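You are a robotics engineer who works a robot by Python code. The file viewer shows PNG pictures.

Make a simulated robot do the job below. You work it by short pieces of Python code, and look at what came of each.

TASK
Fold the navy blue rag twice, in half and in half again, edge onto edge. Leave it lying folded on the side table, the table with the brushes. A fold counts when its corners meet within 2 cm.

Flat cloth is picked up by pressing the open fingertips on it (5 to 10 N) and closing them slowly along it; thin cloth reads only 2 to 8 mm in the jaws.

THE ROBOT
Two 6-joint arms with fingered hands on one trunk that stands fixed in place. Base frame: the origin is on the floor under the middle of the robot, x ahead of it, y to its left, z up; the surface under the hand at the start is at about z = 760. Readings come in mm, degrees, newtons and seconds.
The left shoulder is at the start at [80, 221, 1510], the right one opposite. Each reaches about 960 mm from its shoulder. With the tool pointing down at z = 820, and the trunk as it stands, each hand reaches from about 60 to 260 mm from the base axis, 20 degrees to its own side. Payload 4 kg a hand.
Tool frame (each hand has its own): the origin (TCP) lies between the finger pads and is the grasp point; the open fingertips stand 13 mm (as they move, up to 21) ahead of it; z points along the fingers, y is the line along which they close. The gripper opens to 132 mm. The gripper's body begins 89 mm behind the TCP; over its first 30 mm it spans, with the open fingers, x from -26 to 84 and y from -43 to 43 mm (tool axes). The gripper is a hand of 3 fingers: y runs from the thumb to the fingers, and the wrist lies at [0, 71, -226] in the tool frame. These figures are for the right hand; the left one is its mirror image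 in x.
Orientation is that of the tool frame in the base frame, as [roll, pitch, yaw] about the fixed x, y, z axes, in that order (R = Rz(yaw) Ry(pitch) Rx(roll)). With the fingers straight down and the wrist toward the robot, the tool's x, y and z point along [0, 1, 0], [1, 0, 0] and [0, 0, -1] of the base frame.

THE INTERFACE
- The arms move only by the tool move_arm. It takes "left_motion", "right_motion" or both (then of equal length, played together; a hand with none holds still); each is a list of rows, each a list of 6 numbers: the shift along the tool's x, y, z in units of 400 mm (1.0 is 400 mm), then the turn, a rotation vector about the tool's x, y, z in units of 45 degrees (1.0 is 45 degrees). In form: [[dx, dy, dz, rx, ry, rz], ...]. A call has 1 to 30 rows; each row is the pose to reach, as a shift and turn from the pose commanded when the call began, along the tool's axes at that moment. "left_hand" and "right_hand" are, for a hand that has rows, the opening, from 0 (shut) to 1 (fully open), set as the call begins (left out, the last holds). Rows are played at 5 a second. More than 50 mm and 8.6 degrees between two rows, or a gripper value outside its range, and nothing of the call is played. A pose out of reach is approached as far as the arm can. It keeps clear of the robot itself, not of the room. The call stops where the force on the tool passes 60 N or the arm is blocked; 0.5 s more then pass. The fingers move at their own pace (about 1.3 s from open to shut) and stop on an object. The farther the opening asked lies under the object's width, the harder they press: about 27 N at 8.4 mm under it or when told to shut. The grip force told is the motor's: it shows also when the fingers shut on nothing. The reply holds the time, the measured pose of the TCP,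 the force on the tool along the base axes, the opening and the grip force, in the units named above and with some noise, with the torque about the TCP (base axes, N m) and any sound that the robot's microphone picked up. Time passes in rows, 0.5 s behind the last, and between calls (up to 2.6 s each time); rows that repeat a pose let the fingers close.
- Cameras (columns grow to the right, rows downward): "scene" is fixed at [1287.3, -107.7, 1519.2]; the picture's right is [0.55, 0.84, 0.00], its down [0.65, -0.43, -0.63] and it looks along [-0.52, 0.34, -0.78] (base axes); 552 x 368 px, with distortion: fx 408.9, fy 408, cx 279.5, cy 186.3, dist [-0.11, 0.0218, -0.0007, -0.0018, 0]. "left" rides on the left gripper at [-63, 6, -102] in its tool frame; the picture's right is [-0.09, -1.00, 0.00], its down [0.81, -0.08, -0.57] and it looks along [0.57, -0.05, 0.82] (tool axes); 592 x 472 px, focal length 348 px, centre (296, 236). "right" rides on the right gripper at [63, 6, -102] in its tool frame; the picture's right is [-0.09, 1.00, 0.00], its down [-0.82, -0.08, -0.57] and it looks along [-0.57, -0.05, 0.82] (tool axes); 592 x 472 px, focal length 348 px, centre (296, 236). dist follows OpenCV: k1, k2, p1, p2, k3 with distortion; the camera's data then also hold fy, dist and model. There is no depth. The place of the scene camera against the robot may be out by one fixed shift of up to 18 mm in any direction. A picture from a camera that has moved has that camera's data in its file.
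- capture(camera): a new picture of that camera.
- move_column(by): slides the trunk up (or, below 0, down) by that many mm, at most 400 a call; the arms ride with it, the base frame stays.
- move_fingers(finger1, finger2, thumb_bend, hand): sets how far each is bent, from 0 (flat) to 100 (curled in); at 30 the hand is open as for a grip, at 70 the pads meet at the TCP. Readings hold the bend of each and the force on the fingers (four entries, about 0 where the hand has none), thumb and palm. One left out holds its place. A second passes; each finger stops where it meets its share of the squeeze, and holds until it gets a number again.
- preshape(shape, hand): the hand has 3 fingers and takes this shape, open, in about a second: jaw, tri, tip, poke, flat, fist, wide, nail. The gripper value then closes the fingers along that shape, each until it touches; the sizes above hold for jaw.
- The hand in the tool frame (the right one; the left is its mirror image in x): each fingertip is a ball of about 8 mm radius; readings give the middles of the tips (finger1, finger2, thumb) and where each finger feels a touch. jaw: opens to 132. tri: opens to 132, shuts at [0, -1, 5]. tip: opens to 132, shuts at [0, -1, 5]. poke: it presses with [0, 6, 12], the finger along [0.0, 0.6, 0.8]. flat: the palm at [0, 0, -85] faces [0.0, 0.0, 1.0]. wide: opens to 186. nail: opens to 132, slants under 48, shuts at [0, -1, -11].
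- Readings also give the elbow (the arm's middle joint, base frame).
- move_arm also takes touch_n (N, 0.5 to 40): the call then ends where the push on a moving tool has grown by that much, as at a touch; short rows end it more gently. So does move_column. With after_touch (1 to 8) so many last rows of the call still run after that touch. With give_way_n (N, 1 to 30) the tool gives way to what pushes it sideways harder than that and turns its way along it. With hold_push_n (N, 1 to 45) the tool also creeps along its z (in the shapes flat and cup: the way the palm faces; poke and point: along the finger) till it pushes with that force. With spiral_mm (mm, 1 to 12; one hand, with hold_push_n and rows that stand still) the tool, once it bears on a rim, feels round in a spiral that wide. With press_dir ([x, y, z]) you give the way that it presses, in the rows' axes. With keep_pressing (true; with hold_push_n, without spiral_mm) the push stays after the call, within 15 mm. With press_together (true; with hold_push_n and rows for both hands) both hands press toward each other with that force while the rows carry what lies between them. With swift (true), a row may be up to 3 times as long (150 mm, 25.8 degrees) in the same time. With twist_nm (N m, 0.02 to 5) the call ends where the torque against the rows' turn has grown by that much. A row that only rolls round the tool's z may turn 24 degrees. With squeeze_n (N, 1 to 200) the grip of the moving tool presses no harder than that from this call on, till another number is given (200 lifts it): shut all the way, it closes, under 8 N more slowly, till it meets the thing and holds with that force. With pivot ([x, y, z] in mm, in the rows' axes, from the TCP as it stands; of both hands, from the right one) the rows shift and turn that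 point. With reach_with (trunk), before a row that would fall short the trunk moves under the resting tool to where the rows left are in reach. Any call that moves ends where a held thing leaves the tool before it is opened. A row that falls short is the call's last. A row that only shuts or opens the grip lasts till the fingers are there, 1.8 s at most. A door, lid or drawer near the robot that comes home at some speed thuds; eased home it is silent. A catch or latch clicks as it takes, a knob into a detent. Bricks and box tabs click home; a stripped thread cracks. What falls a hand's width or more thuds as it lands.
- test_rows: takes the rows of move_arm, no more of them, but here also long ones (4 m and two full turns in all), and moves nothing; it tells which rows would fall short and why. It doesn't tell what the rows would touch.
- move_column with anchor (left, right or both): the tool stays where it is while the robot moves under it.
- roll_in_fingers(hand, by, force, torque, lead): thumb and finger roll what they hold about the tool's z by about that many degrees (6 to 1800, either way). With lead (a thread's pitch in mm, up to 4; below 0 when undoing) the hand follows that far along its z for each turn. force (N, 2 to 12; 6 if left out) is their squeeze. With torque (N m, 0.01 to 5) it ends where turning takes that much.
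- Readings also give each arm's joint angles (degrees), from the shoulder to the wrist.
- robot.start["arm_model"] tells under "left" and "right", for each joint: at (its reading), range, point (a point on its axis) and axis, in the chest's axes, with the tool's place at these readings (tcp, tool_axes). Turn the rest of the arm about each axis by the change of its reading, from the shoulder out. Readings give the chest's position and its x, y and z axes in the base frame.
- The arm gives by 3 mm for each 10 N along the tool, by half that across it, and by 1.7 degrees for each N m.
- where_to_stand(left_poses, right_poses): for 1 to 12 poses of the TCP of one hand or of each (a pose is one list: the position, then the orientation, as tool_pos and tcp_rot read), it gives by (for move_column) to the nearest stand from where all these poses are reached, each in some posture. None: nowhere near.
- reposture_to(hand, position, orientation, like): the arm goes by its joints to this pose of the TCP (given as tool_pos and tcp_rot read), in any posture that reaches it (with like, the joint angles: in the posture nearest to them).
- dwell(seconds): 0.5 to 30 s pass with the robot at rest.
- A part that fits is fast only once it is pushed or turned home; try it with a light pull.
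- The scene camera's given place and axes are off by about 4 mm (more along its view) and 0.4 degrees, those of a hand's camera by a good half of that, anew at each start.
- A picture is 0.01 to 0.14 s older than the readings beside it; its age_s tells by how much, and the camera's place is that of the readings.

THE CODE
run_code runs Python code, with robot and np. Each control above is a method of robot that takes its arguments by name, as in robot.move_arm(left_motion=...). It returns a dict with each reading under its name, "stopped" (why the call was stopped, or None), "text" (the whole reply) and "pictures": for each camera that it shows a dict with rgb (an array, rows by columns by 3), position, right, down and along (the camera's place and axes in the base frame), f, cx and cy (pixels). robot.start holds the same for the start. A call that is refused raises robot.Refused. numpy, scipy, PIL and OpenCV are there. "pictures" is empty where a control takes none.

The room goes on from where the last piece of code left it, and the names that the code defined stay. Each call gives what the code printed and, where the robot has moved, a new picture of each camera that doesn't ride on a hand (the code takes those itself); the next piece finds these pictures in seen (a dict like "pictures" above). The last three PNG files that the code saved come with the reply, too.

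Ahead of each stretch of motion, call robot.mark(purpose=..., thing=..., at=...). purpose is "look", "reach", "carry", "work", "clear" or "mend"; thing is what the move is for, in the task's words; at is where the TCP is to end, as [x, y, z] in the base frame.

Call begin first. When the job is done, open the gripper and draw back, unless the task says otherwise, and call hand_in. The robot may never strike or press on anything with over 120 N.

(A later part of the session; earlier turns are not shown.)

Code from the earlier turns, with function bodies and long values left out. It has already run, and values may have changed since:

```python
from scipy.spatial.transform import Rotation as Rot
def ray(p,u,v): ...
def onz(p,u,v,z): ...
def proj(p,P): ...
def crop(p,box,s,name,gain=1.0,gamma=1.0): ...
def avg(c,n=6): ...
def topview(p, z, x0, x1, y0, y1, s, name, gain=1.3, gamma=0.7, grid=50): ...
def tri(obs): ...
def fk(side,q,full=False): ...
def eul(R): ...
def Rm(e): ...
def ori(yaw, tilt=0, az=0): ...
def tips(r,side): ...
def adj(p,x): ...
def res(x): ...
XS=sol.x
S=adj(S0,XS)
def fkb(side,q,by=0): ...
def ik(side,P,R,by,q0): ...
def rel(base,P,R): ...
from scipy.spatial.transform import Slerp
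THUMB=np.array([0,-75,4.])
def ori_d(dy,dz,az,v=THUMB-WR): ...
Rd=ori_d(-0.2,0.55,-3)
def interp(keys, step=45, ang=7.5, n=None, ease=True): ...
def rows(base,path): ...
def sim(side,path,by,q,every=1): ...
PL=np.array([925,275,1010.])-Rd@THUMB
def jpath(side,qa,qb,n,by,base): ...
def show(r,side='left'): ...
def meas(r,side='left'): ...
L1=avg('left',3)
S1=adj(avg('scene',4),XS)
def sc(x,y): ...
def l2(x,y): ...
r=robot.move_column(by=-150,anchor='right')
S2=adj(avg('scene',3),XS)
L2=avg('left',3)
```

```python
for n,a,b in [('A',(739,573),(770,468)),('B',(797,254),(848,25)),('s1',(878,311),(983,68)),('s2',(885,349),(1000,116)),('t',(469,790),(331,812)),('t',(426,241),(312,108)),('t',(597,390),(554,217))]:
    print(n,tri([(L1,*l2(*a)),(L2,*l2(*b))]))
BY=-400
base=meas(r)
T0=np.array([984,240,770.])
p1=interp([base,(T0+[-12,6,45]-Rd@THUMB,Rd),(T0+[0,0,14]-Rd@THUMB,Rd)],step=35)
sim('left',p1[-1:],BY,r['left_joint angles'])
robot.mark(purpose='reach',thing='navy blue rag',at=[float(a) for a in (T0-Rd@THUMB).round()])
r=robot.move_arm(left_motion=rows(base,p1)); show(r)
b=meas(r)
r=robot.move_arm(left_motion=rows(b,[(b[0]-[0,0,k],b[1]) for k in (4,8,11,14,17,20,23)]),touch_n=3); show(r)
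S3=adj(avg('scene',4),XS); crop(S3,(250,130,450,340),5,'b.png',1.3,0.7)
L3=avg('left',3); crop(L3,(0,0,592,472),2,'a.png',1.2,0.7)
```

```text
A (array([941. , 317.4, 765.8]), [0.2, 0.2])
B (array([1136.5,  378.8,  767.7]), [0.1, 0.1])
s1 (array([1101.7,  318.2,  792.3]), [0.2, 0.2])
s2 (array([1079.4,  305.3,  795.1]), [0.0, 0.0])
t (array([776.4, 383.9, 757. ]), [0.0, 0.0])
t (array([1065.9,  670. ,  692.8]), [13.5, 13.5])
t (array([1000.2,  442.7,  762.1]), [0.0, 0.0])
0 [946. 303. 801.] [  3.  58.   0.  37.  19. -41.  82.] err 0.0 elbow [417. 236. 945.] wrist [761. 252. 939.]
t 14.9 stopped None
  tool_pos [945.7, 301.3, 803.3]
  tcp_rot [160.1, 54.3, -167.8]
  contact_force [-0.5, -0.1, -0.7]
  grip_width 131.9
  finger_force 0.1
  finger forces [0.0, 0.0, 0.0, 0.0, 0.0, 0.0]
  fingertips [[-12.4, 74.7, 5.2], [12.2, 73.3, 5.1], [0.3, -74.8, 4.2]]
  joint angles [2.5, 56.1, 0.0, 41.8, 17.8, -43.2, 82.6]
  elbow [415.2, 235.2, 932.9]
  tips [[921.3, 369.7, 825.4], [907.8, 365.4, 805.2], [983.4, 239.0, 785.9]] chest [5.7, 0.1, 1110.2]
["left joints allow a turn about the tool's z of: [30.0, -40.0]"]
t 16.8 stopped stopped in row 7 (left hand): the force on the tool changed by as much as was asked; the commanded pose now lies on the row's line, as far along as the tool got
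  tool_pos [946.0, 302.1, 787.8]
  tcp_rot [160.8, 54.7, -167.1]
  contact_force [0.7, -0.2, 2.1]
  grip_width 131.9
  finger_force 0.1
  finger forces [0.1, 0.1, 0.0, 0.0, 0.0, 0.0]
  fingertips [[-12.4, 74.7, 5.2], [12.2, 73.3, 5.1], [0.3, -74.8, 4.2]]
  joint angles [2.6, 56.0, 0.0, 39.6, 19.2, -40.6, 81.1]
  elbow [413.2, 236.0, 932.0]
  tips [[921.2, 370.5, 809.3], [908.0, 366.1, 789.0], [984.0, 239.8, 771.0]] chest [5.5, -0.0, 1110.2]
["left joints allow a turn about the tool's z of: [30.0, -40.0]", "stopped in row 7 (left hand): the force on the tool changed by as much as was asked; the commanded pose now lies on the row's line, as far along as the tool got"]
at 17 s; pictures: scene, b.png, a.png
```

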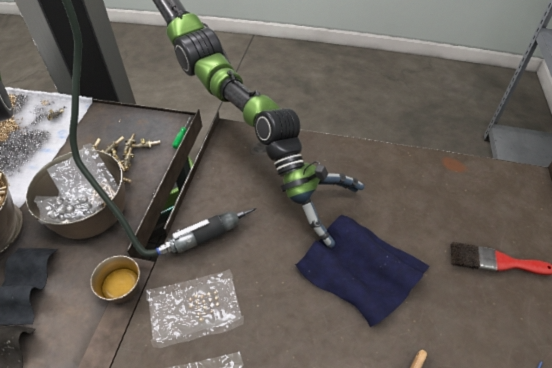

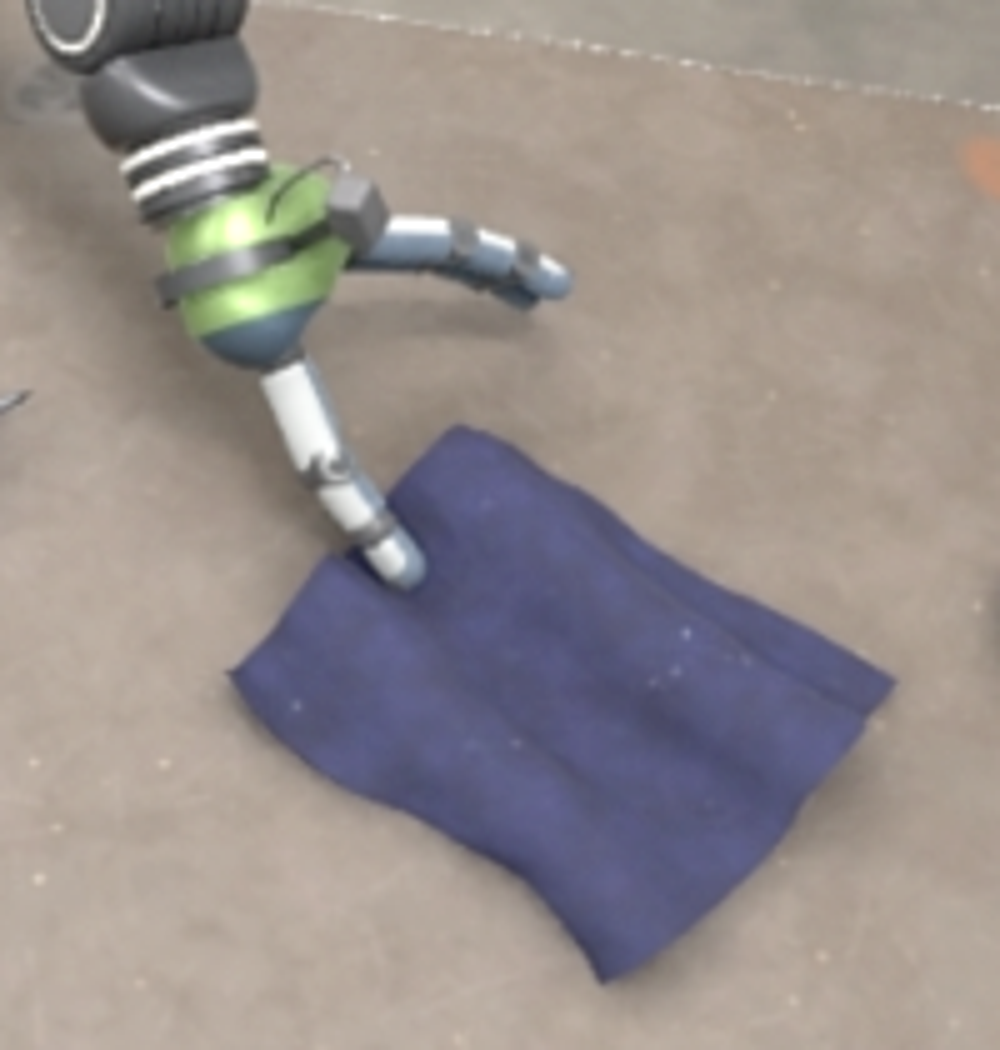

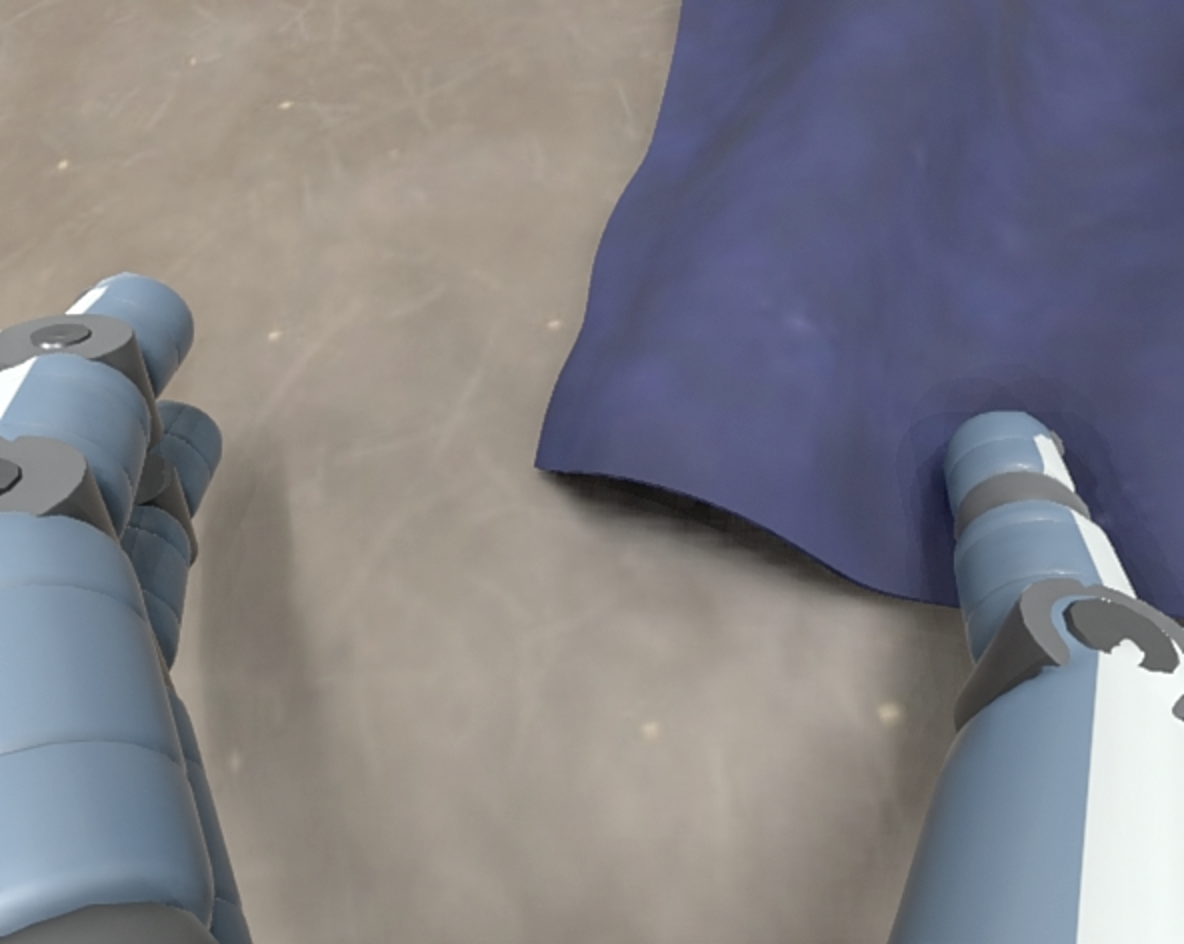

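```python
b=meas(r); th=b[0]+b[1]@THUMB
Rd2=ori_d(-0.15,0.93,-10)
Rmid=Slerp([0,1],Rot.from_matrix([b[1],Rd2]))(0.45).as_matrix()
pth=interp([(th,b[1]),(np.array([858,284,th[2]]),Rmid)],step=11)
pth=[(P-R@THUMB,R) for P,R in pth]
sim('left',pth,BY,r['left_joint angles'],5)
robot.mark(purpose='carry',thing='navy blue rag',at=[float(a) for a in pth[-1][0].round()])
r=robot.move_arm(left_motion=rows(b,pth),hold_push_n=4,press_dir=[float(a) for a in b[1].T@[0,0,-1]]); show(r)
S3=adj(avg('scene',4),XS); _=topview(S3,763,550,1200,80,520,1.6,'b.png')
L3=avg('left',3); crop(L3,(0,0,592,472),2,'a.png',1.2,0.7)
```

```text
0 [942. 303. 788.] [  3.  57.   0.  38.  19. -40.  81.] err 0.0 elbow [414. 236. 937.] wrist [757. 253. 926.]
5 [894. 318. 787.] [  4.  48.   0.  57.  16. -54.  91.] err 0.0 elbow [384. 242. 890.] wrist [724. 266. 942.]
10 [844. 333. 786.] [  6.  43.   0.  70.  15. -65.  99.] err 0.0 elbow [361. 249. 862.] wrist [690. 282. 958.]
14 [813. 342. 786.] [  7.  40.   0.  76.  15. -71. 102.] err 0.0 elbow [349. 254. 849.] wrist [670. 293. 967.]
t 20.3 stopped None
  tool_pos [813.3, 343.1, 785.6]
  tcp_rot [168.8, 39.3, -151.4]
  contact_force [-0.3, -0.7, 0.6]
  grip_width 131.9
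  finger_force 0.2
  finger forces [0.1, 0.1, 0.0, 0.1, 0.0, 0.0]
  fingertips [[-12.4, 74.7, 5.2], [12.2, 73.3, 5.1], [0.1, -76.2, 3.7]]
  joint angles [7.0, 39.7, 0.0, 77.8, 14.7, -72.2, 102.5]
  elbow [347.6, 249.9, 845.8]
  tips [[780.9, 410.1, 800.7], [765.0, 399.8, 785.0], [858.9, 283.7, 771.3]] chest [5.2, 0.2, 1110.2]
["left joints allow a turn about the tool's z of: [290.0, -50.0]"]
at 20 s; pictures: scene, b.png, a.png
```

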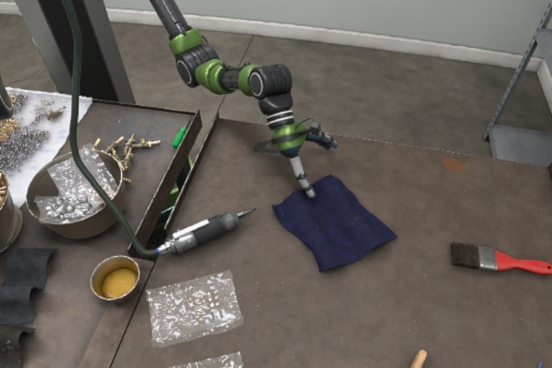

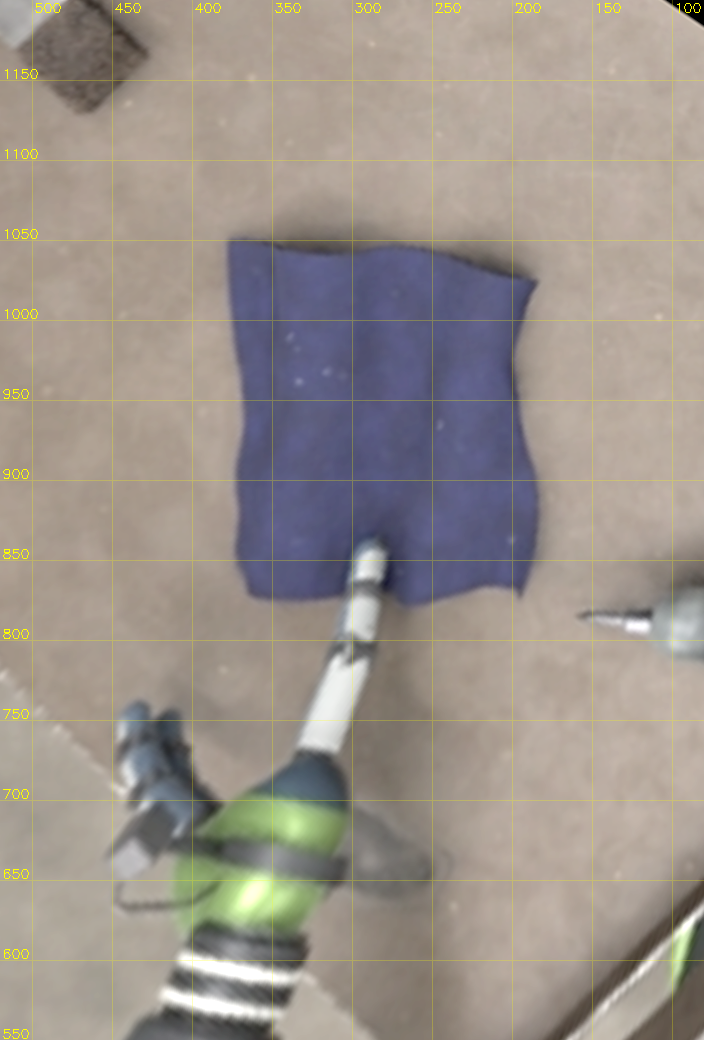

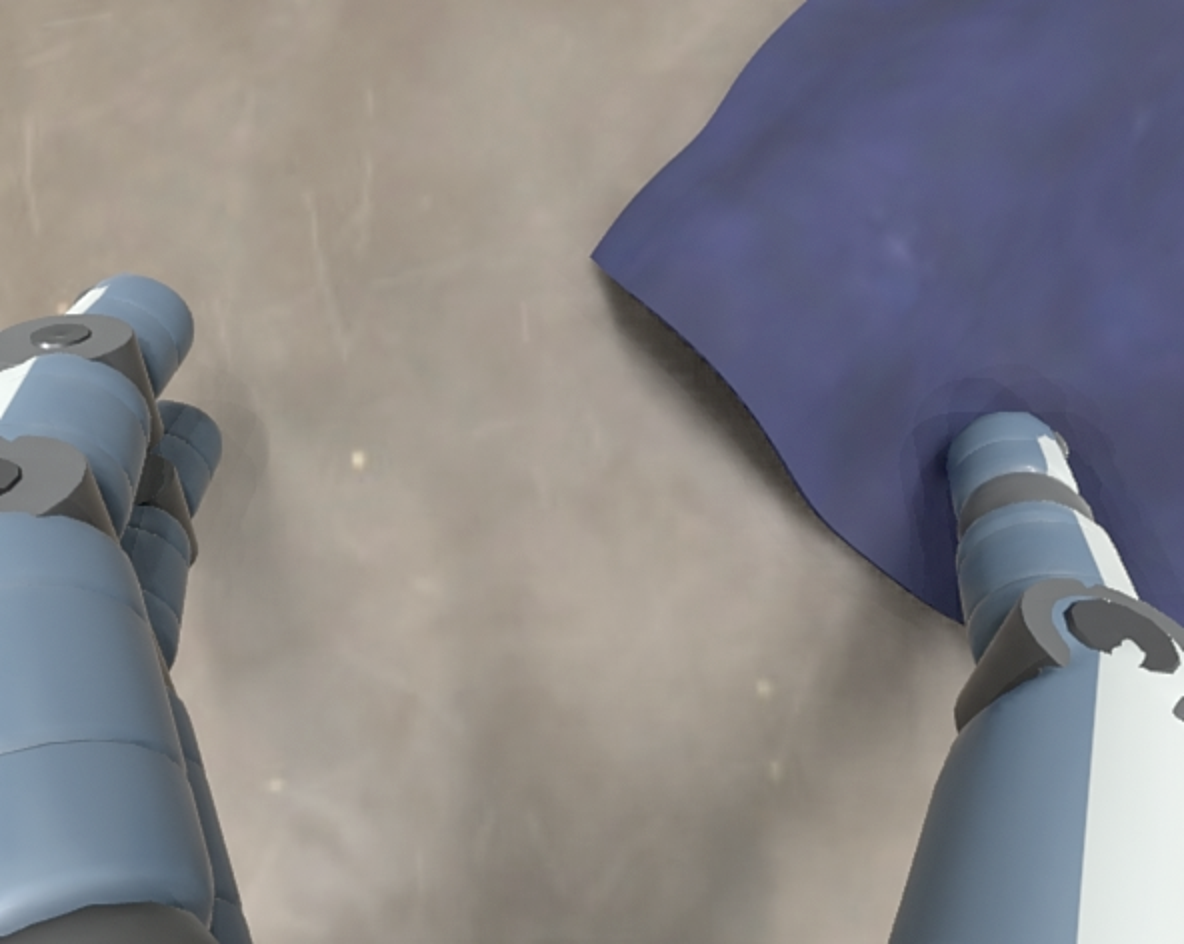

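```python
b=meas(r); th=b[0]+b[1]@THUMB
pth=interp([(th,b[1]),(np.array([682,296,th[2]]),Rd2)],step=13)
pth=[(P-R@THUMB,R) for P,R in pth]
q=sim('left',pth,BY,r['left_joint angles'],5)
for ps in (170,176,180,184):
    print(ps,ik('left',np.array([845,290,780.]),ori(ps),BY,[5,60,0,30,5,-60,160]))
robot.mark(purpose='carry',thing='navy blue rag',at=[float(a) for a in pth[-1][0].round()])
r=robot.move_arm(left_motion=rows(b,pth),hold_push_n=4,press_dir=[float(a) for a in b[1].T@[0,0,-1]]); show(r)
S3=adj(avg('scene',6),XS); _=topview(S3,763,550,950,100,480,2.5,'b.png')
crop(S3,(220,110,380,250),7,'c.png',1.3,0.7)
L3=avg('left',3); crop(L3,(0,0,592,472),2,'a.png',1.2,0.7)
```

```text
0 [809. 343. 786.] [  7.  40.   0.  77.  15. -72. 103.] err 0.0 elbow [348. 254. 848.] wrist [667. 295. 969.]
5 [751. 345. 785.] [  8.  35.   0.  88.  15. -82. 110.] err 0.0 elbow [325. 256. 827.] wrist [628. 300. 983.]
10 [691. 346. 786.] [ 10.  31.   0.  98.  16. -92. 117.] err 0.0 elbow [303. 259. 809.] wrist [588. 309. 995.]
15 [633. 347. 786.] [  12.   28.    0.  106.   18. -101.  123.] err 0.0 elbow [283. 263. 796.] wrist [ 551.  319. 1006.]
16 [629. 347. 786.] [  12.   28.    0.  107.   18. -102.  123.] err 0.0 elbow [282. 263. 795.] wrist [ 548.  320. 1007.]
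170 (array([  6.65773771,  65.61624479,   0.        ,  33.32782875,
        12.20191485, -60.71516198, 161.03733976]), np.float64(1.7517875835362628e-13))
176 (array([  6.06848649,  64.92327112,   0.        ,  34.73875014,
         7.43847487, -60.31161941, 168.54042027]), np.float64(5.61348266814753e-13))
180 (array([  5.98728653,  65.16748411,   0.        ,  34.1881588 ,
         5.34682079, -59.71403826, 172.        ]), np.float64(5.87548229031727))
184 (array([  6.52123343,  76.31867464,   0.        ,  11.        ,
         6.23335455, -48.6939989 , 172.        ]), np.float64(23.403998334712696))
t 24.2 stopped None
  tool_pos [628.0, 344.9, 786.6]
  tcp_rot [170.5, 19.4, -138.0]
  contact_force [0.4, -0.2, -0.2]
  grip_width 131.9
  finger_force 0.2
  finger forces [0.0, 0.0, 0.0, 0.0, 0.0, 0.1]
  fingertips [[-12.4, 74.7, 5.2], [12.2, 73.3, 5.1], [0.1, -74.9, 4.8]]
  joint angles [11.8, 27.3, 0.0, 107.8, 17.5, -102.5, 123.7]
  elbow [281.7, 261.1, 793.1]
  tips [[585.0, 406.5, 797.5], [568.8, 390.0, 789.2], [681.1, 294.3, 770.4]] chest [4.3, 0.1, 1109.7]
["left joints allow a turn about the tool's z of: [20.0, -50.0]"]
at 24 s; pictures: scene, b.png, c.png, a.png
```

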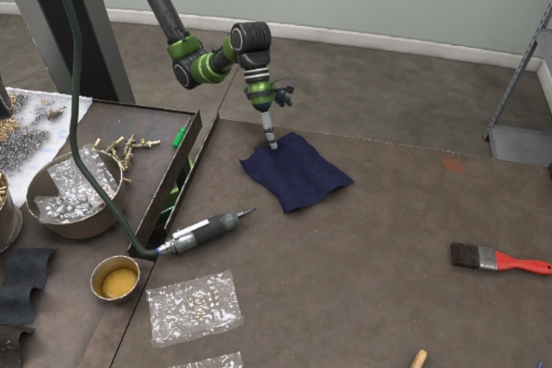

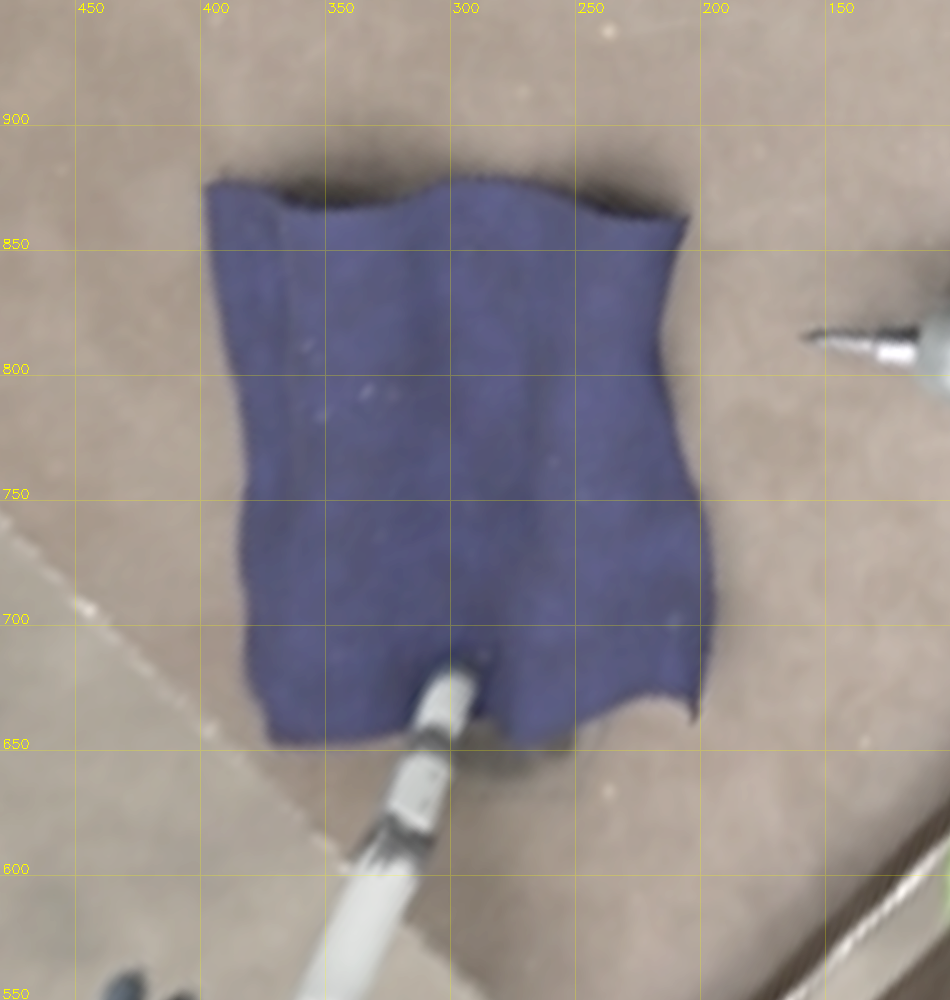

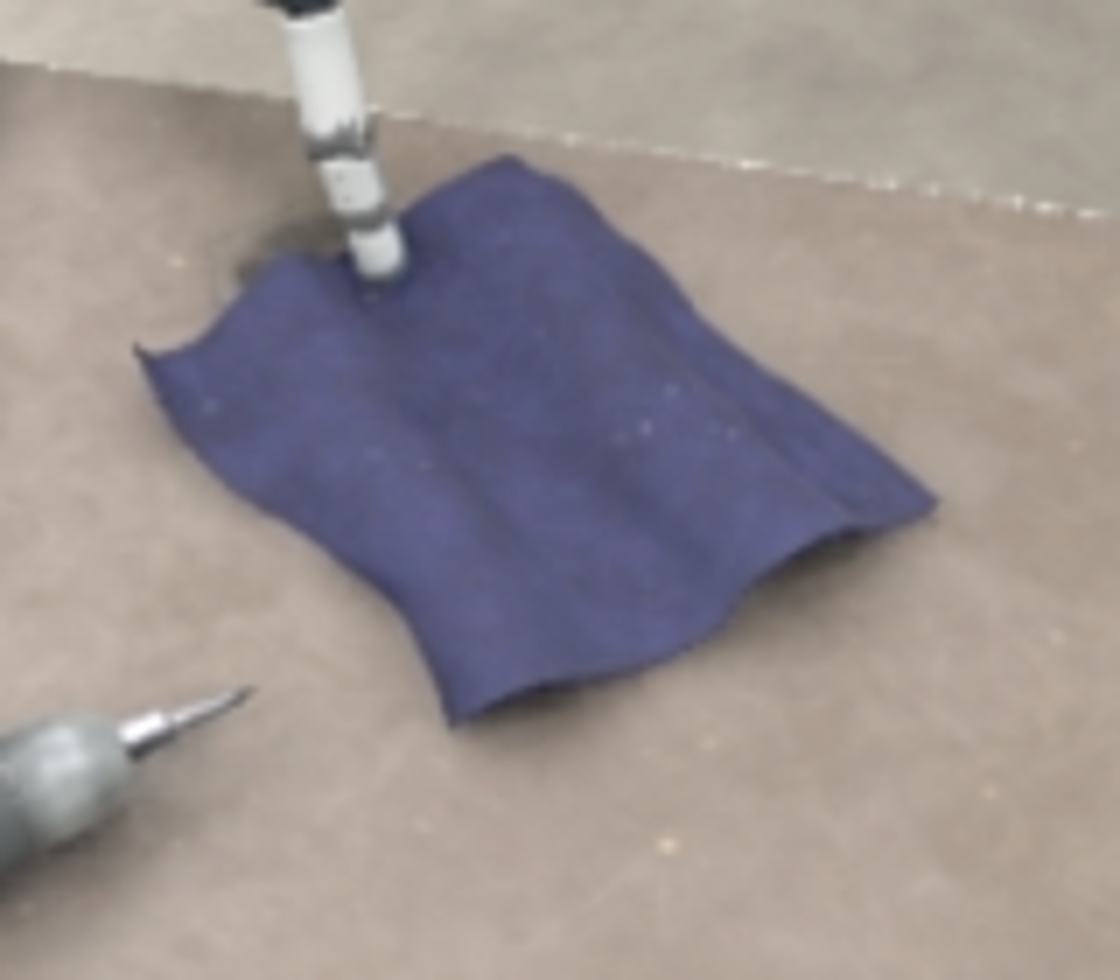

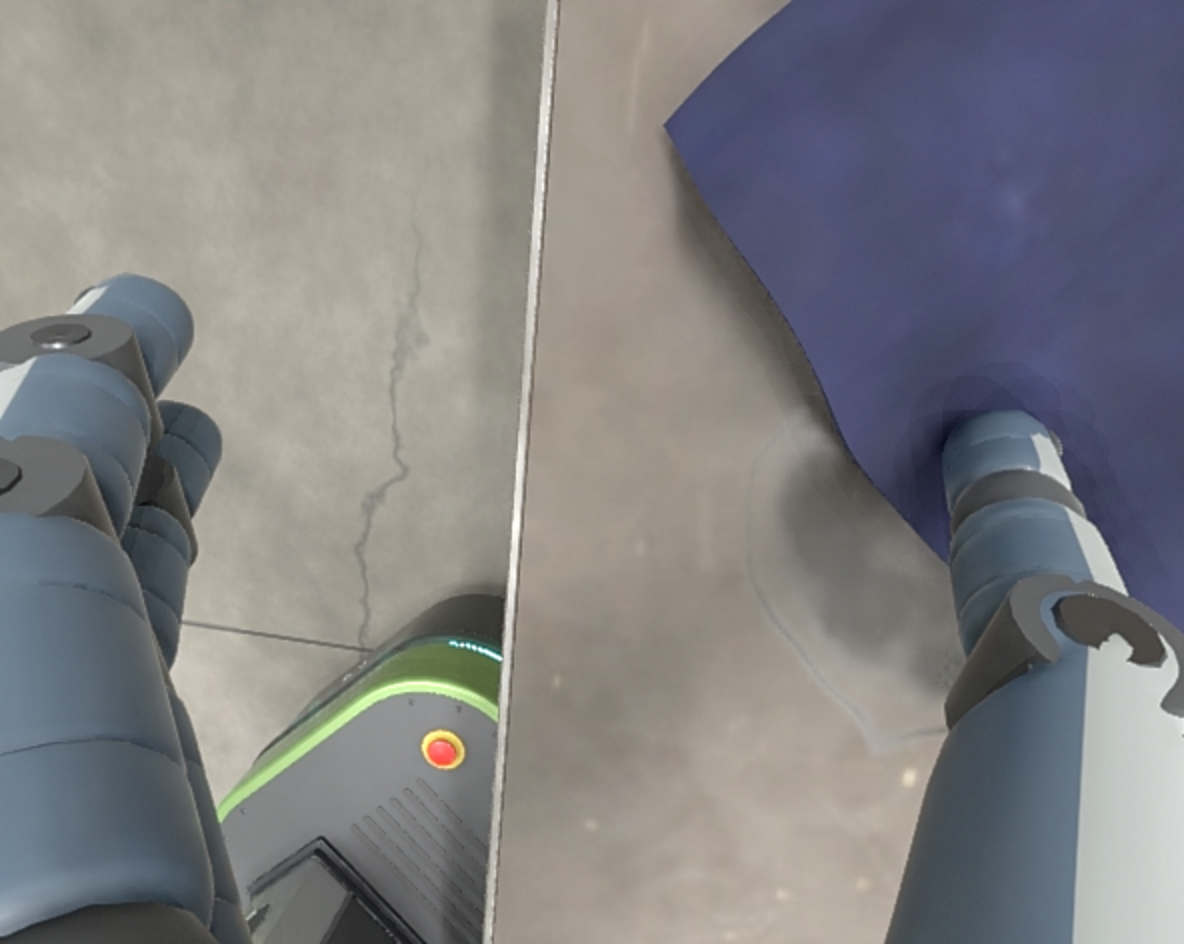

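```python
b=meas(r)
CAMP=b[1].T@(L3['position']-b[0]); CAMA={k:b[1].T@L3[k] for k in('right','down','along')}
def vcam(P,R):
    d=dict(f=L3['f'],cx=L3['cx'],cy=L3['cy'],position=np.array(P)+R@CAMP); d.update({k:R@v for k,v in CAMA.items()}); return d
C4=np.array([[654,372,765],[877,397,765],[864,205,765],[665,200,775]])
for P,R in [([770,330,930],ori(165,10,60)),([780,320,940],ori(170,15,70)),([770,330,950],ori(175,15,80)),([780,340,930],ori(175,8,60))]:
    q,e=ik('left',np.array(P,float),R,BY,[5,60,0,30,5,-60,160])
    print(P,q.round(),round(e,1),(2*proj(vcam(P,R),C4)).round().tolist())
```

```text
[770, 330, 930] [  9.  57.   0.  76.   9. -91. 156.] 0.0 [[234.0, 212.0], [840.0, 11.0], [820.0, 505.0], [397.0, 603.0]]
[780, 320, 940] [  5.  59.   0.  75.  -0. -89. 159.] 0.0 [[217.0, 197.0], [802.0, 68.0], [768.0, 535.0], [339.0, 603.0]]
[770, 330, 950] [  5.  60.   0.  75.  -4. -91. 162.] 0.0 [[279.0, 196.0], [843.0, 128.0], [768.0, 563.0], [352.0, 592.0]]
[780, 340, 930] [  9.  59.   0.  72.   4. -88. 165.] 0.0 [[201.0, 159.0], [837.0, 79.0], [744.0, 538.0], [317.0, 576.0]]
at 24 s; pictures: none, as the robot has not moved
```

```python
Pw,Rw=np.array([785,328,945.]),ori(175,14,80)
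pth=interp([b,(b[0]+[5,0,45],b[1]),(Pw,Rw)],step=40)
q=sim('left',pth,BY,r['left_joint angles'],3)
robot.mark(purpose='reach',thing='navy blue rag',at=[850,297,782])
r=robot.move_arm(left_motion=rows(b,pth)); show(r)
S4=adj(avg('scene',6),XS); crop(S4,(220,110,380,250),7,'c.png',1.3,0.7)
L4=avg('left',3); crop(L4,(0,0,592,472),2,'a.png',1.2,0.7); _=topview(L4,763,550,950,100,480,2.5,'b.png')
```

```text
0 [629. 345. 799.] [  12.   29.    0.  107.   18. -104.  124.] err 0.0 elbow [289. 264. 800.] wrist [ 549.  317. 1020.]
3 [650. 344. 871.] [  10.   38.    0.  105.   14. -107.  135.] err 0.0 elbow [337. 268. 840.] wrist [ 569.  311. 1091.]
6 [715. 336. 926.] [   8.   51.    0.   90.    4. -100.  151.] err 0.0 elbow [391. 262. 903.] wrist [ 634.  295. 1144.]
9 [785. 328. 945.] [  5.  61.   0.  70.  -3. -88. 163.] err 0.0 elbow [425. 254. 964.] wrist [ 705.  280. 1162.]
t 26.8 stopped None
  tool_pos [782.5, 328.4, 946.1]
  tcp_rot [-179.0, 14.2, -94.8]
  contact_force [0.6, 0.4, 0.3]
  grip_width 131.9
  finger_force 0.1
  finger forces [0.1, 0.0, 0.0, 0.1, 0.1, 0.0]
  fingertips [[-12.4, 74.7, 5.2], [12.2, 73.3, 5.1], [0.1, -74.9, 4.8]]
  joint angles [5.4, 61.0, 0.0, 71.9, -3.8, -89.9, 163.0]
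  elbow [424.3, 256.3, 964.5]
  tips [[709.3, 348.2, 942.8], [708.7, 324.3, 936.9], [857.3, 322.9, 942.7]] chest [3.8, 0.6, 1110.3]
["left joints allow a turn about the tool's z of: [90.0, -10.0]"]
at 27 s; pictures: scene, c.png, a.png, b.png
```

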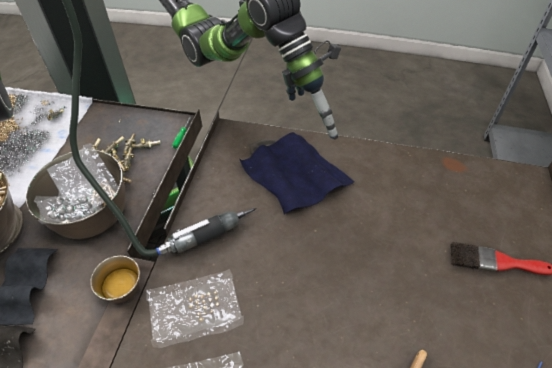

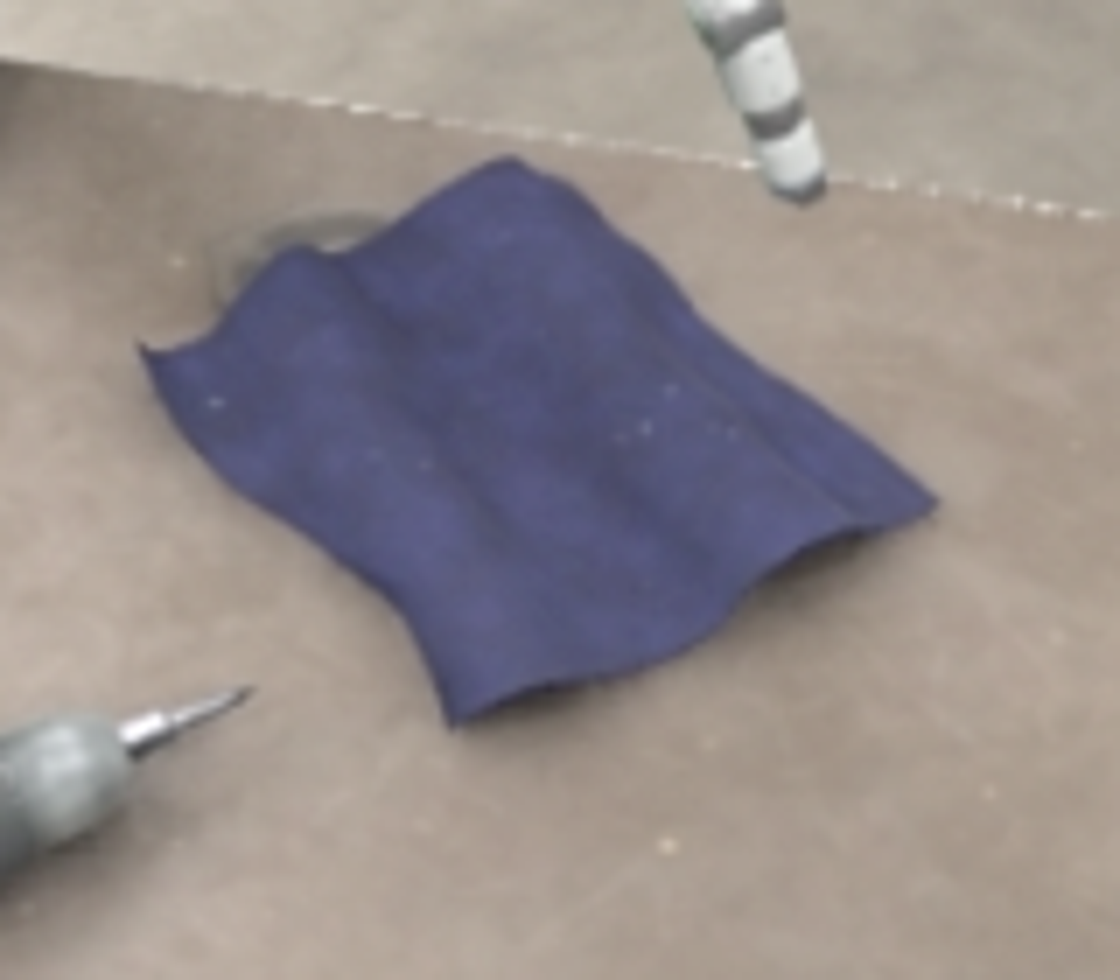

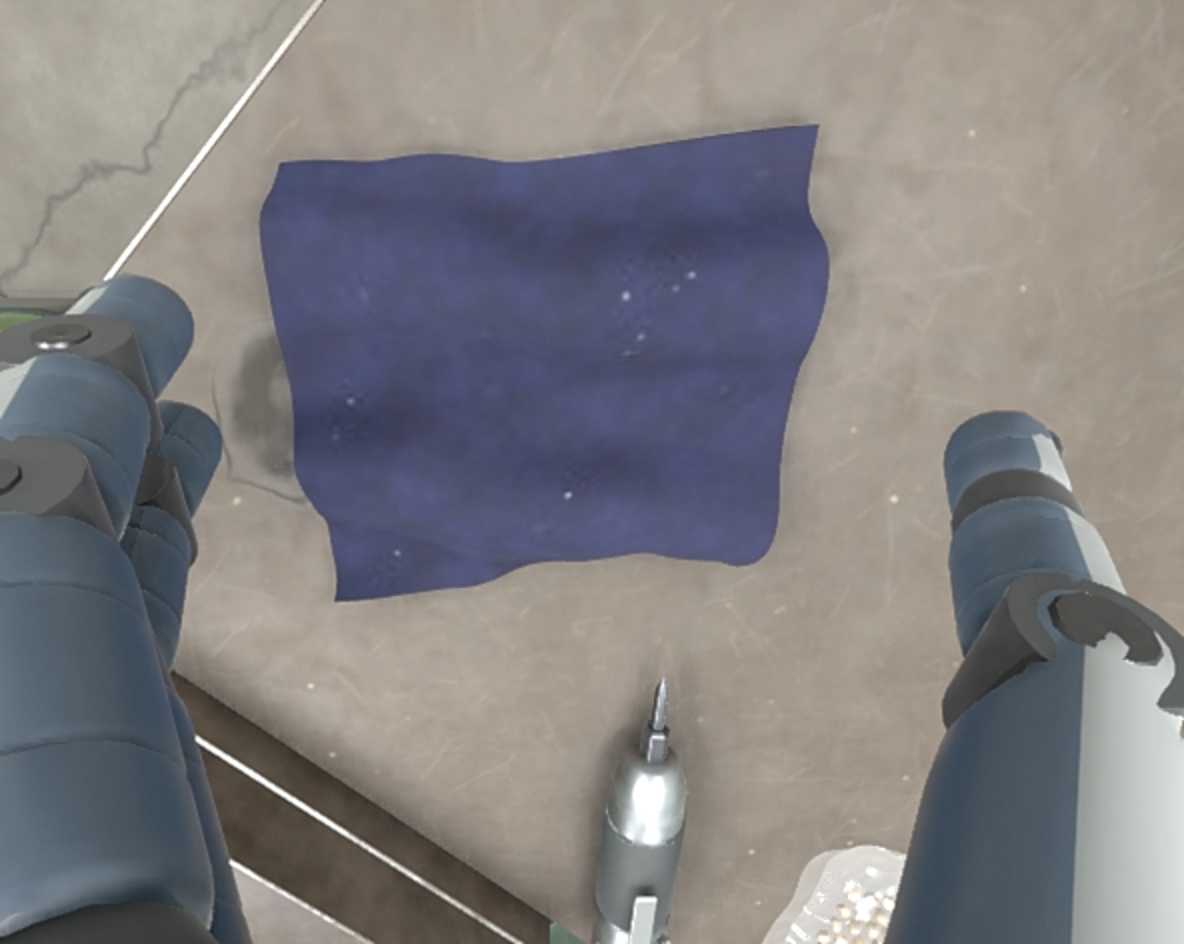

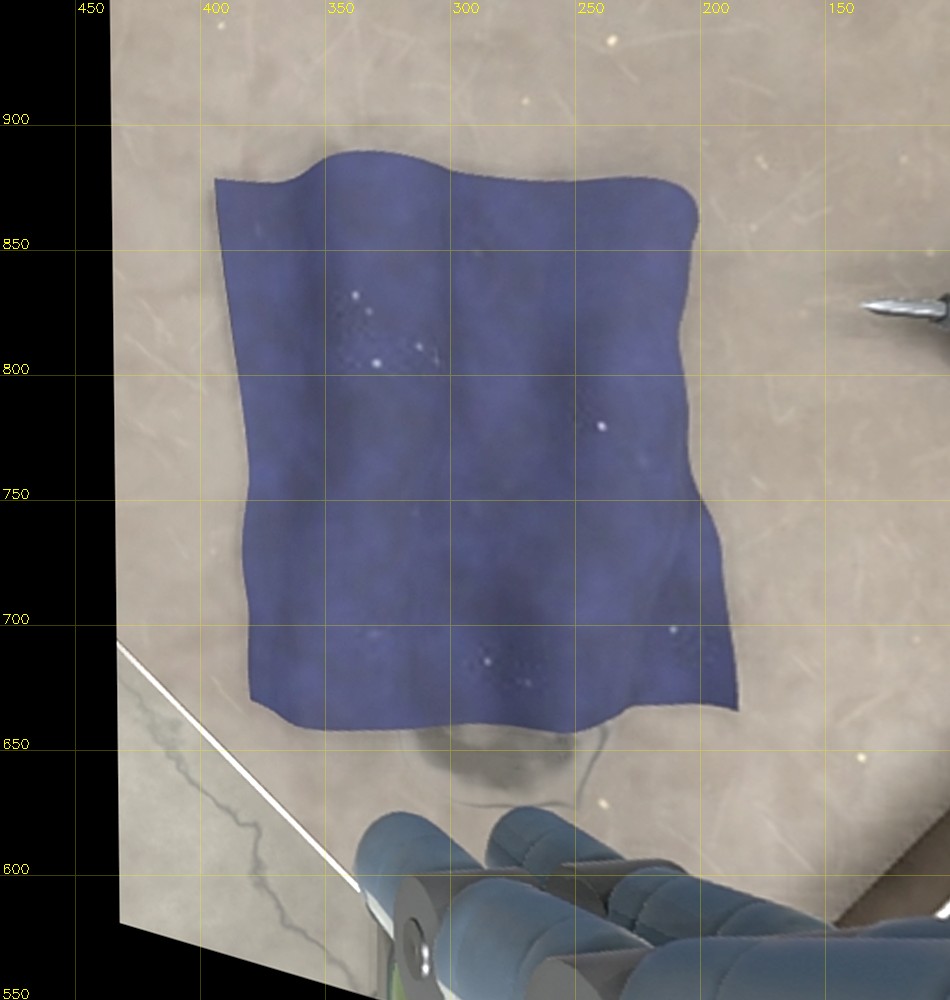

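```python
def sc2(x,y): return (220+x/7-.5,110+y/7-.5)
for n,a,b_ in [('D',(137,343),(336,601)),('B',(940,503),(819,125)),('sp',(216,402),(397,553)),('sp',(646,429),(626,296)),('t',(667,845),(893,498)),('t',(178,262),(236,501)),('tip',(255,688),(663,678))]:
    print(n,tri([(S4,*sc2(*a)),(L4,*l2(*b_))]))
print('C',onz(S4,*sc2(452,728),763))
b=meas(r)
G1=np.array([851,297,781.]); RG=ori(178,2,0)
pth=interp([b,(G1+[-8,3,55],RG),(G1+[0,0,14],RG)],step=35)
q=sim('left',pth,BY,r['left_joint angles'],3); print(ik('left',G1-[0,0,8],RG,BY,q))
print(robot.test_rows(left_motion=rows(b,pth+[(G1-[0,0,10],RG)]))['text'])
```

```text
D (array([674.3, 196.7, 780.5]), [1.3, 1.3])
B (array([878.1, 394.7, 766.7]), [1.0, 1.0])
sp (array([700. , 212.4, 764. ]), [1.6, 1.6])
sp (array([802.3, 328.9, 773.1]), [2.5, 2.5])
t (array([935.4, 236.2, 761. ]), [1.6, 1.6])
t (array([628.3, 238.2, 759.4]), [1.8, 1.8])
tip (array([826.1, 152.5, 782.8]), [1.9, 1.9])
C [863.36091337 204.97600449 763.        ]
0 [789. 325. 939.] [  5.  62.   0.  69.  -3. -87. 164.] err 0.0 elbow [426. 253. 965.] wrist [ 710.  280. 1157.]
3 [829. 306. 875.] [  6.  64.   0.  53.   2. -75. 170.] err 0.0 elbow [430. 258. 977.] wrist [ 750.  291. 1098.]
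6 [850. 297. 805.] [  7.  65.   0.  39.   6. -62. 171.] err 0.0 elbow [432. 261. 984.] wrist [ 771.  300. 1028.]
7 [851. 297. 795.] [  6.  65.   0.  37.   6. -60. 170.] err 0.0 elbow [432. 261. 985.] wrist [ 773.  299. 1018.]
(array([  6.45587881,  64.15764302,   0.        ,  34.69394561,
         6.65638222, -57.33785392, 170.03297714]), np.float64(2.3613987491490795e-13))
every row is in reach
left fingertips at the last pose, as now bent (base frame): [[781.0, 312.0, 763.0], [780.0, 288.0, 763.0], [929.0, 295.0, 769.0]]
at 27 s; pictures: scene
```

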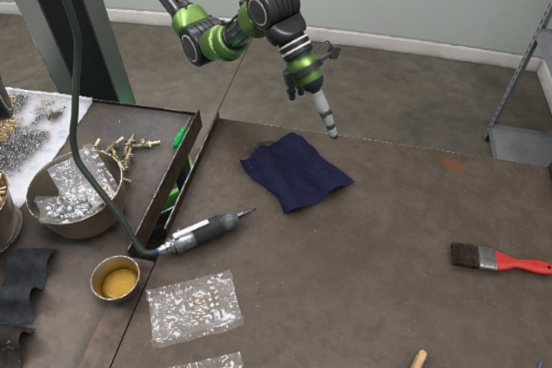

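```python
G1=np.array([850,297,781.]); RG=ori(177.5,0,0)
pth=interp([b,(G1+[-8,3,55],RG),(G1+[0,0,14],RG)],step=35)
t=robot.test_rows(left_motion=rows(b,pth+[(G1-[0,0,12],RG)]))['text']; print(t)
if t.startswith('every'):
    robot.mark(purpose='reach',thing='navy blue rag',at=[850,297,781])
    r=robot.move_arm(left_motion=rows(b,pth),left_hand=42/132); show(r)
    L5=avg('left',3); crop(L5,(0,0,592,472),2,'a.png',1.2,0.7)
    S5=adj(avg('scene',4),XS); crop(S5,(220,110,380,250),7,'c.png',1.3,0.7)
```

```text
every row is in reach
left fingertips at the last pose, as now bent (base frame): [[780.0, 312.0, 763.0], [779.0, 288.0, 763.0], [928.0, 294.0, 764.0]]
t 29.0 stopped None
  tool_pos [852.9, 299.5, 794.5]
  tcp_rot [179.9, 0.1, -92.4]
  contact_force [0.3, -0.8, -0.4]
  grip_width 40.0
  finger_force 0.1
  finger forces [0.0, 0.0, 0.1, 0.0, 0.0, 0.0]
  fingertips [[-12.5, 28.0, 5.4], [12.4, 28.1, 4.9], [0.2, -30.5, 4.0]]
  joint angles [6.6, 67.2, 0.0, 33.2, 6.6, -60.7, 169.8]
  elbow [438.2, 260.8, 1002.6]
  tips [[825.4, 313.2, 789.2], [824.3, 288.3, 789.6], [883.4, 298.0, 790.4]] chest [4.0, 0.6, 1110.3]
["left joints allow a turn about the tool's z of: [20.0, 0.0]"]
at 29 s; pictures: scene, a.png, c.png
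```

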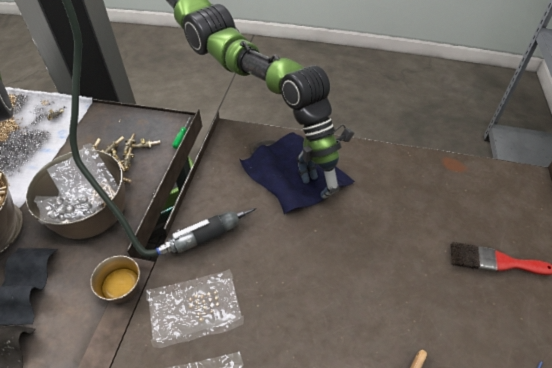

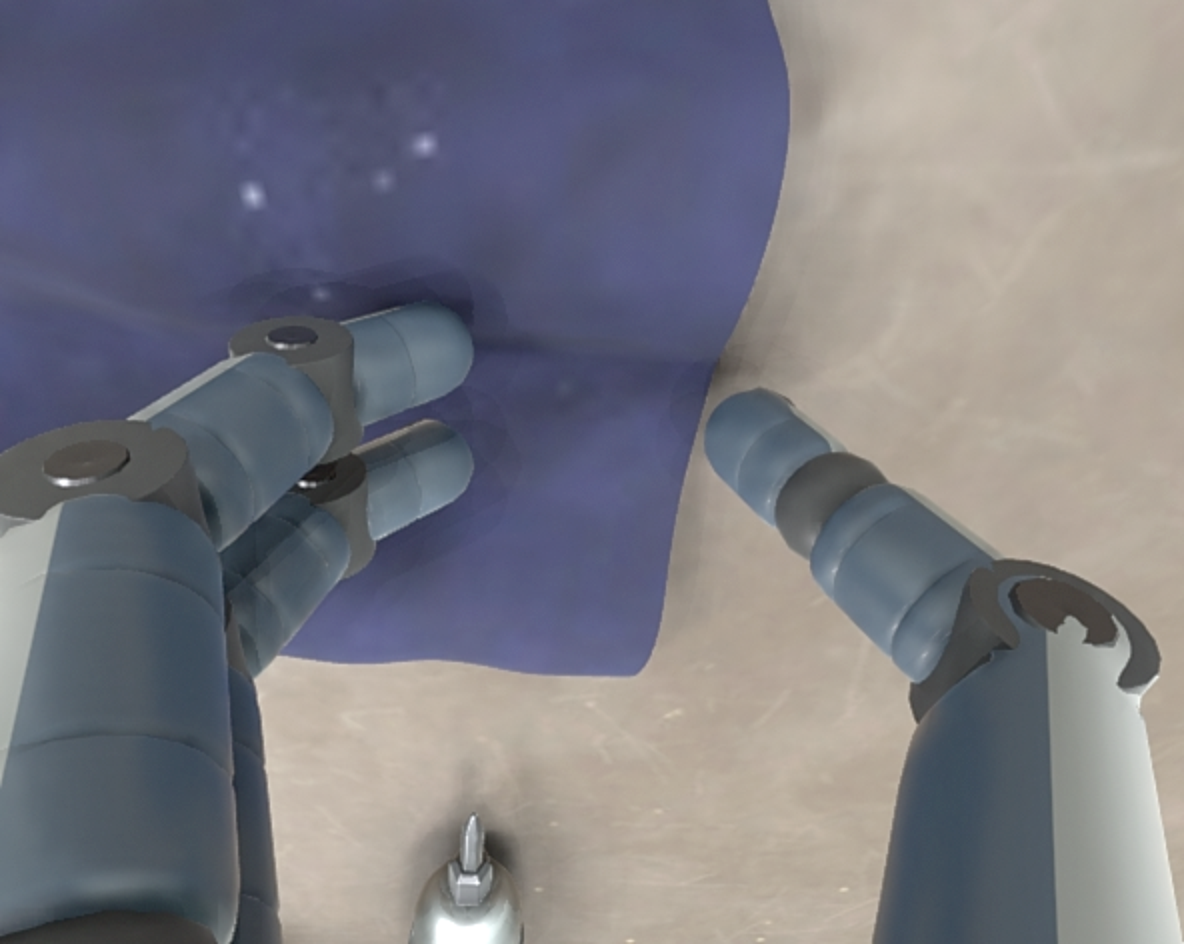

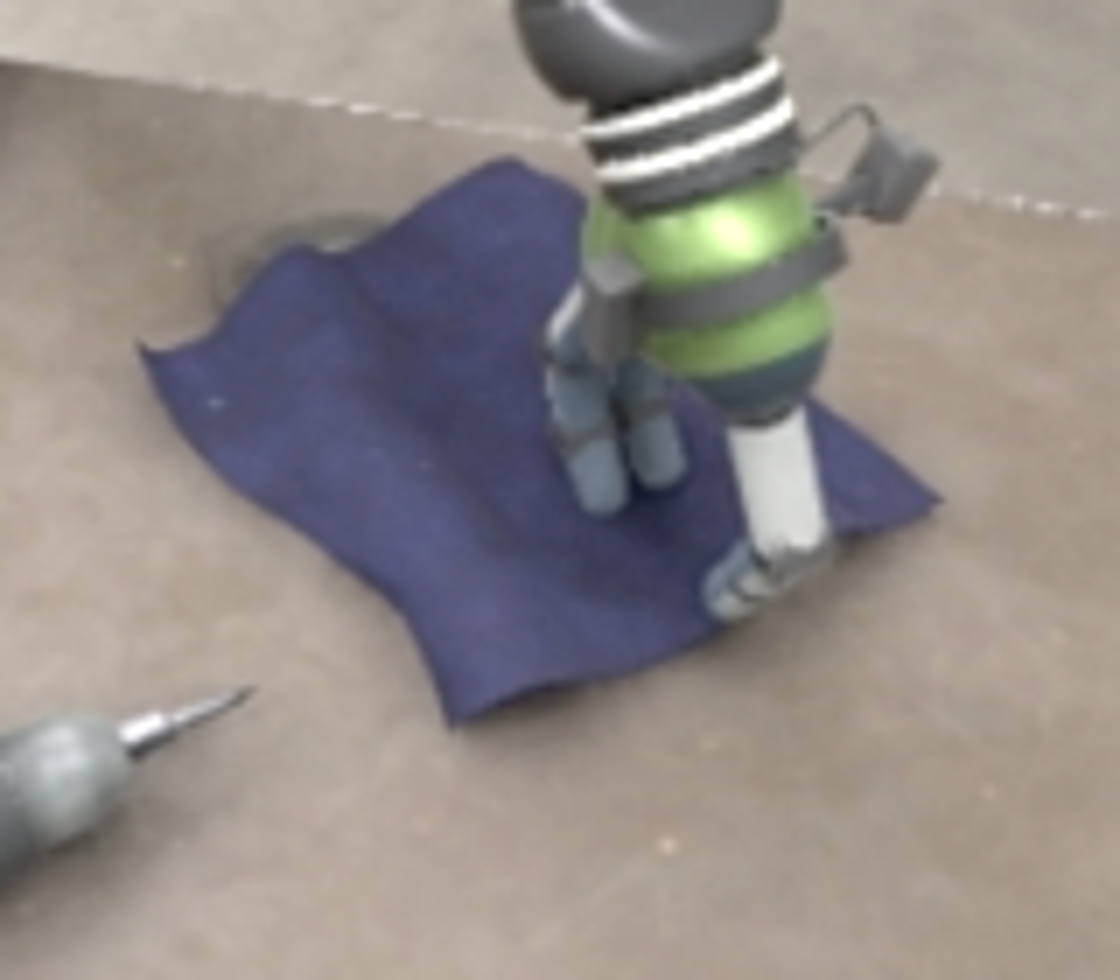

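```python
b=meas(r)
robot.mark(purpose='reach',thing='navy blue rag',at=[848,298,775])
r=robot.move_arm(left_motion=rows(b,[(b[0]+[-4*min(1,k/12),-1*min(1,k/12),-k],b[1]) for k in (5,10,14,17,20,23,26)]),touch_n=5); show(r)
L5=avg('left',2); crop(L5,(0,0,592,472),2,'a.png',1.2,0.7)
robot.mark(purpose='work',thing='navy blue rag',at=[848,298,775])
r=robot.move_arm(left_motion=[[0]*6]*10,left_hand=0,hold_push_n=7,squeeze_n=7); show(r)
L6=avg('left',2); crop(L6,(0,0,592,472),2,'b.png',1.2,0.7)
S5=adj(avg('scene',4),XS); crop(S5,(220,110,380,250),7,'c.png',1.3,0.7)
```

```text
t 31.1 stopped stopped in row 7 (left hand): the force on the tool changed by as much as was asked; the commanded pose now lies on the row's line, as far along as the tool got
  tool_pos [850.8, 296.5, 776.1]
  tcp_rot [179.8, 0.1, -92.4]
  contact_force [0.7, -0.1, 0.9]
  grip_width 41.8
  finger_force 0.1
  finger forces [0.0, 0.1, 0.0, 0.0, 0.0, 0.1]
  fingertips [[-12.0, 29.2, 5.4], [11.7, 29.3, 5.0], [0.2, -30.5, 4.0]]
  joint angles [6.5, 65.1, 0.0, 34.3, 6.6, -59.8, 169.8]
  elbow [432.5, 262.8, 987.5]
  tips [[822.1, 309.7, 770.8], [821.0, 286.0, 771.2], [881.3, 295.0, 772.0]] chest [3.9, 0.5, 1110.2]
["left joints allow a turn about the tool's z of: [20.0, 0.0]", "stopped in row 7 (left hand): the force on the tool changed by as much as was asked; the commanded pose now lies on the row's line, as far along as the tool got"]
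t 34.0 stopped None
  tool_pos [851.2, 296.6, 776.5]
  tcp_rot [-179.9, 0.1, -92.5]
  contact_force [0.7, 1.4, 6.4]
  grip_width 0.0
  finger_force 6.4
  finger forces [0.1, 0.0, 0.0, 0.0, 0.0, 0.0]
  fingertips [[-12.6, 9.5, 5.9], [11.9, 10.5, 6.0], [0.0, -7.6, 5.0]]
  joint angles [6.5, 65.2, 0.0, 34.1, 6.7, -59.4, 169.7]
  elbow [432.5, 262.8, 987.5]
  tips [[842.3, 309.6, 770.6], [840.2, 285.2, 770.5], [858.8, 296.3, 771.5]] chest [4.5, 0.3, 1111.4]
["left joints allow a turn about the tool's z of: [20.0, 0.0]"]
at 34 s; pictures: scene, a.png, b.png, c.png
```

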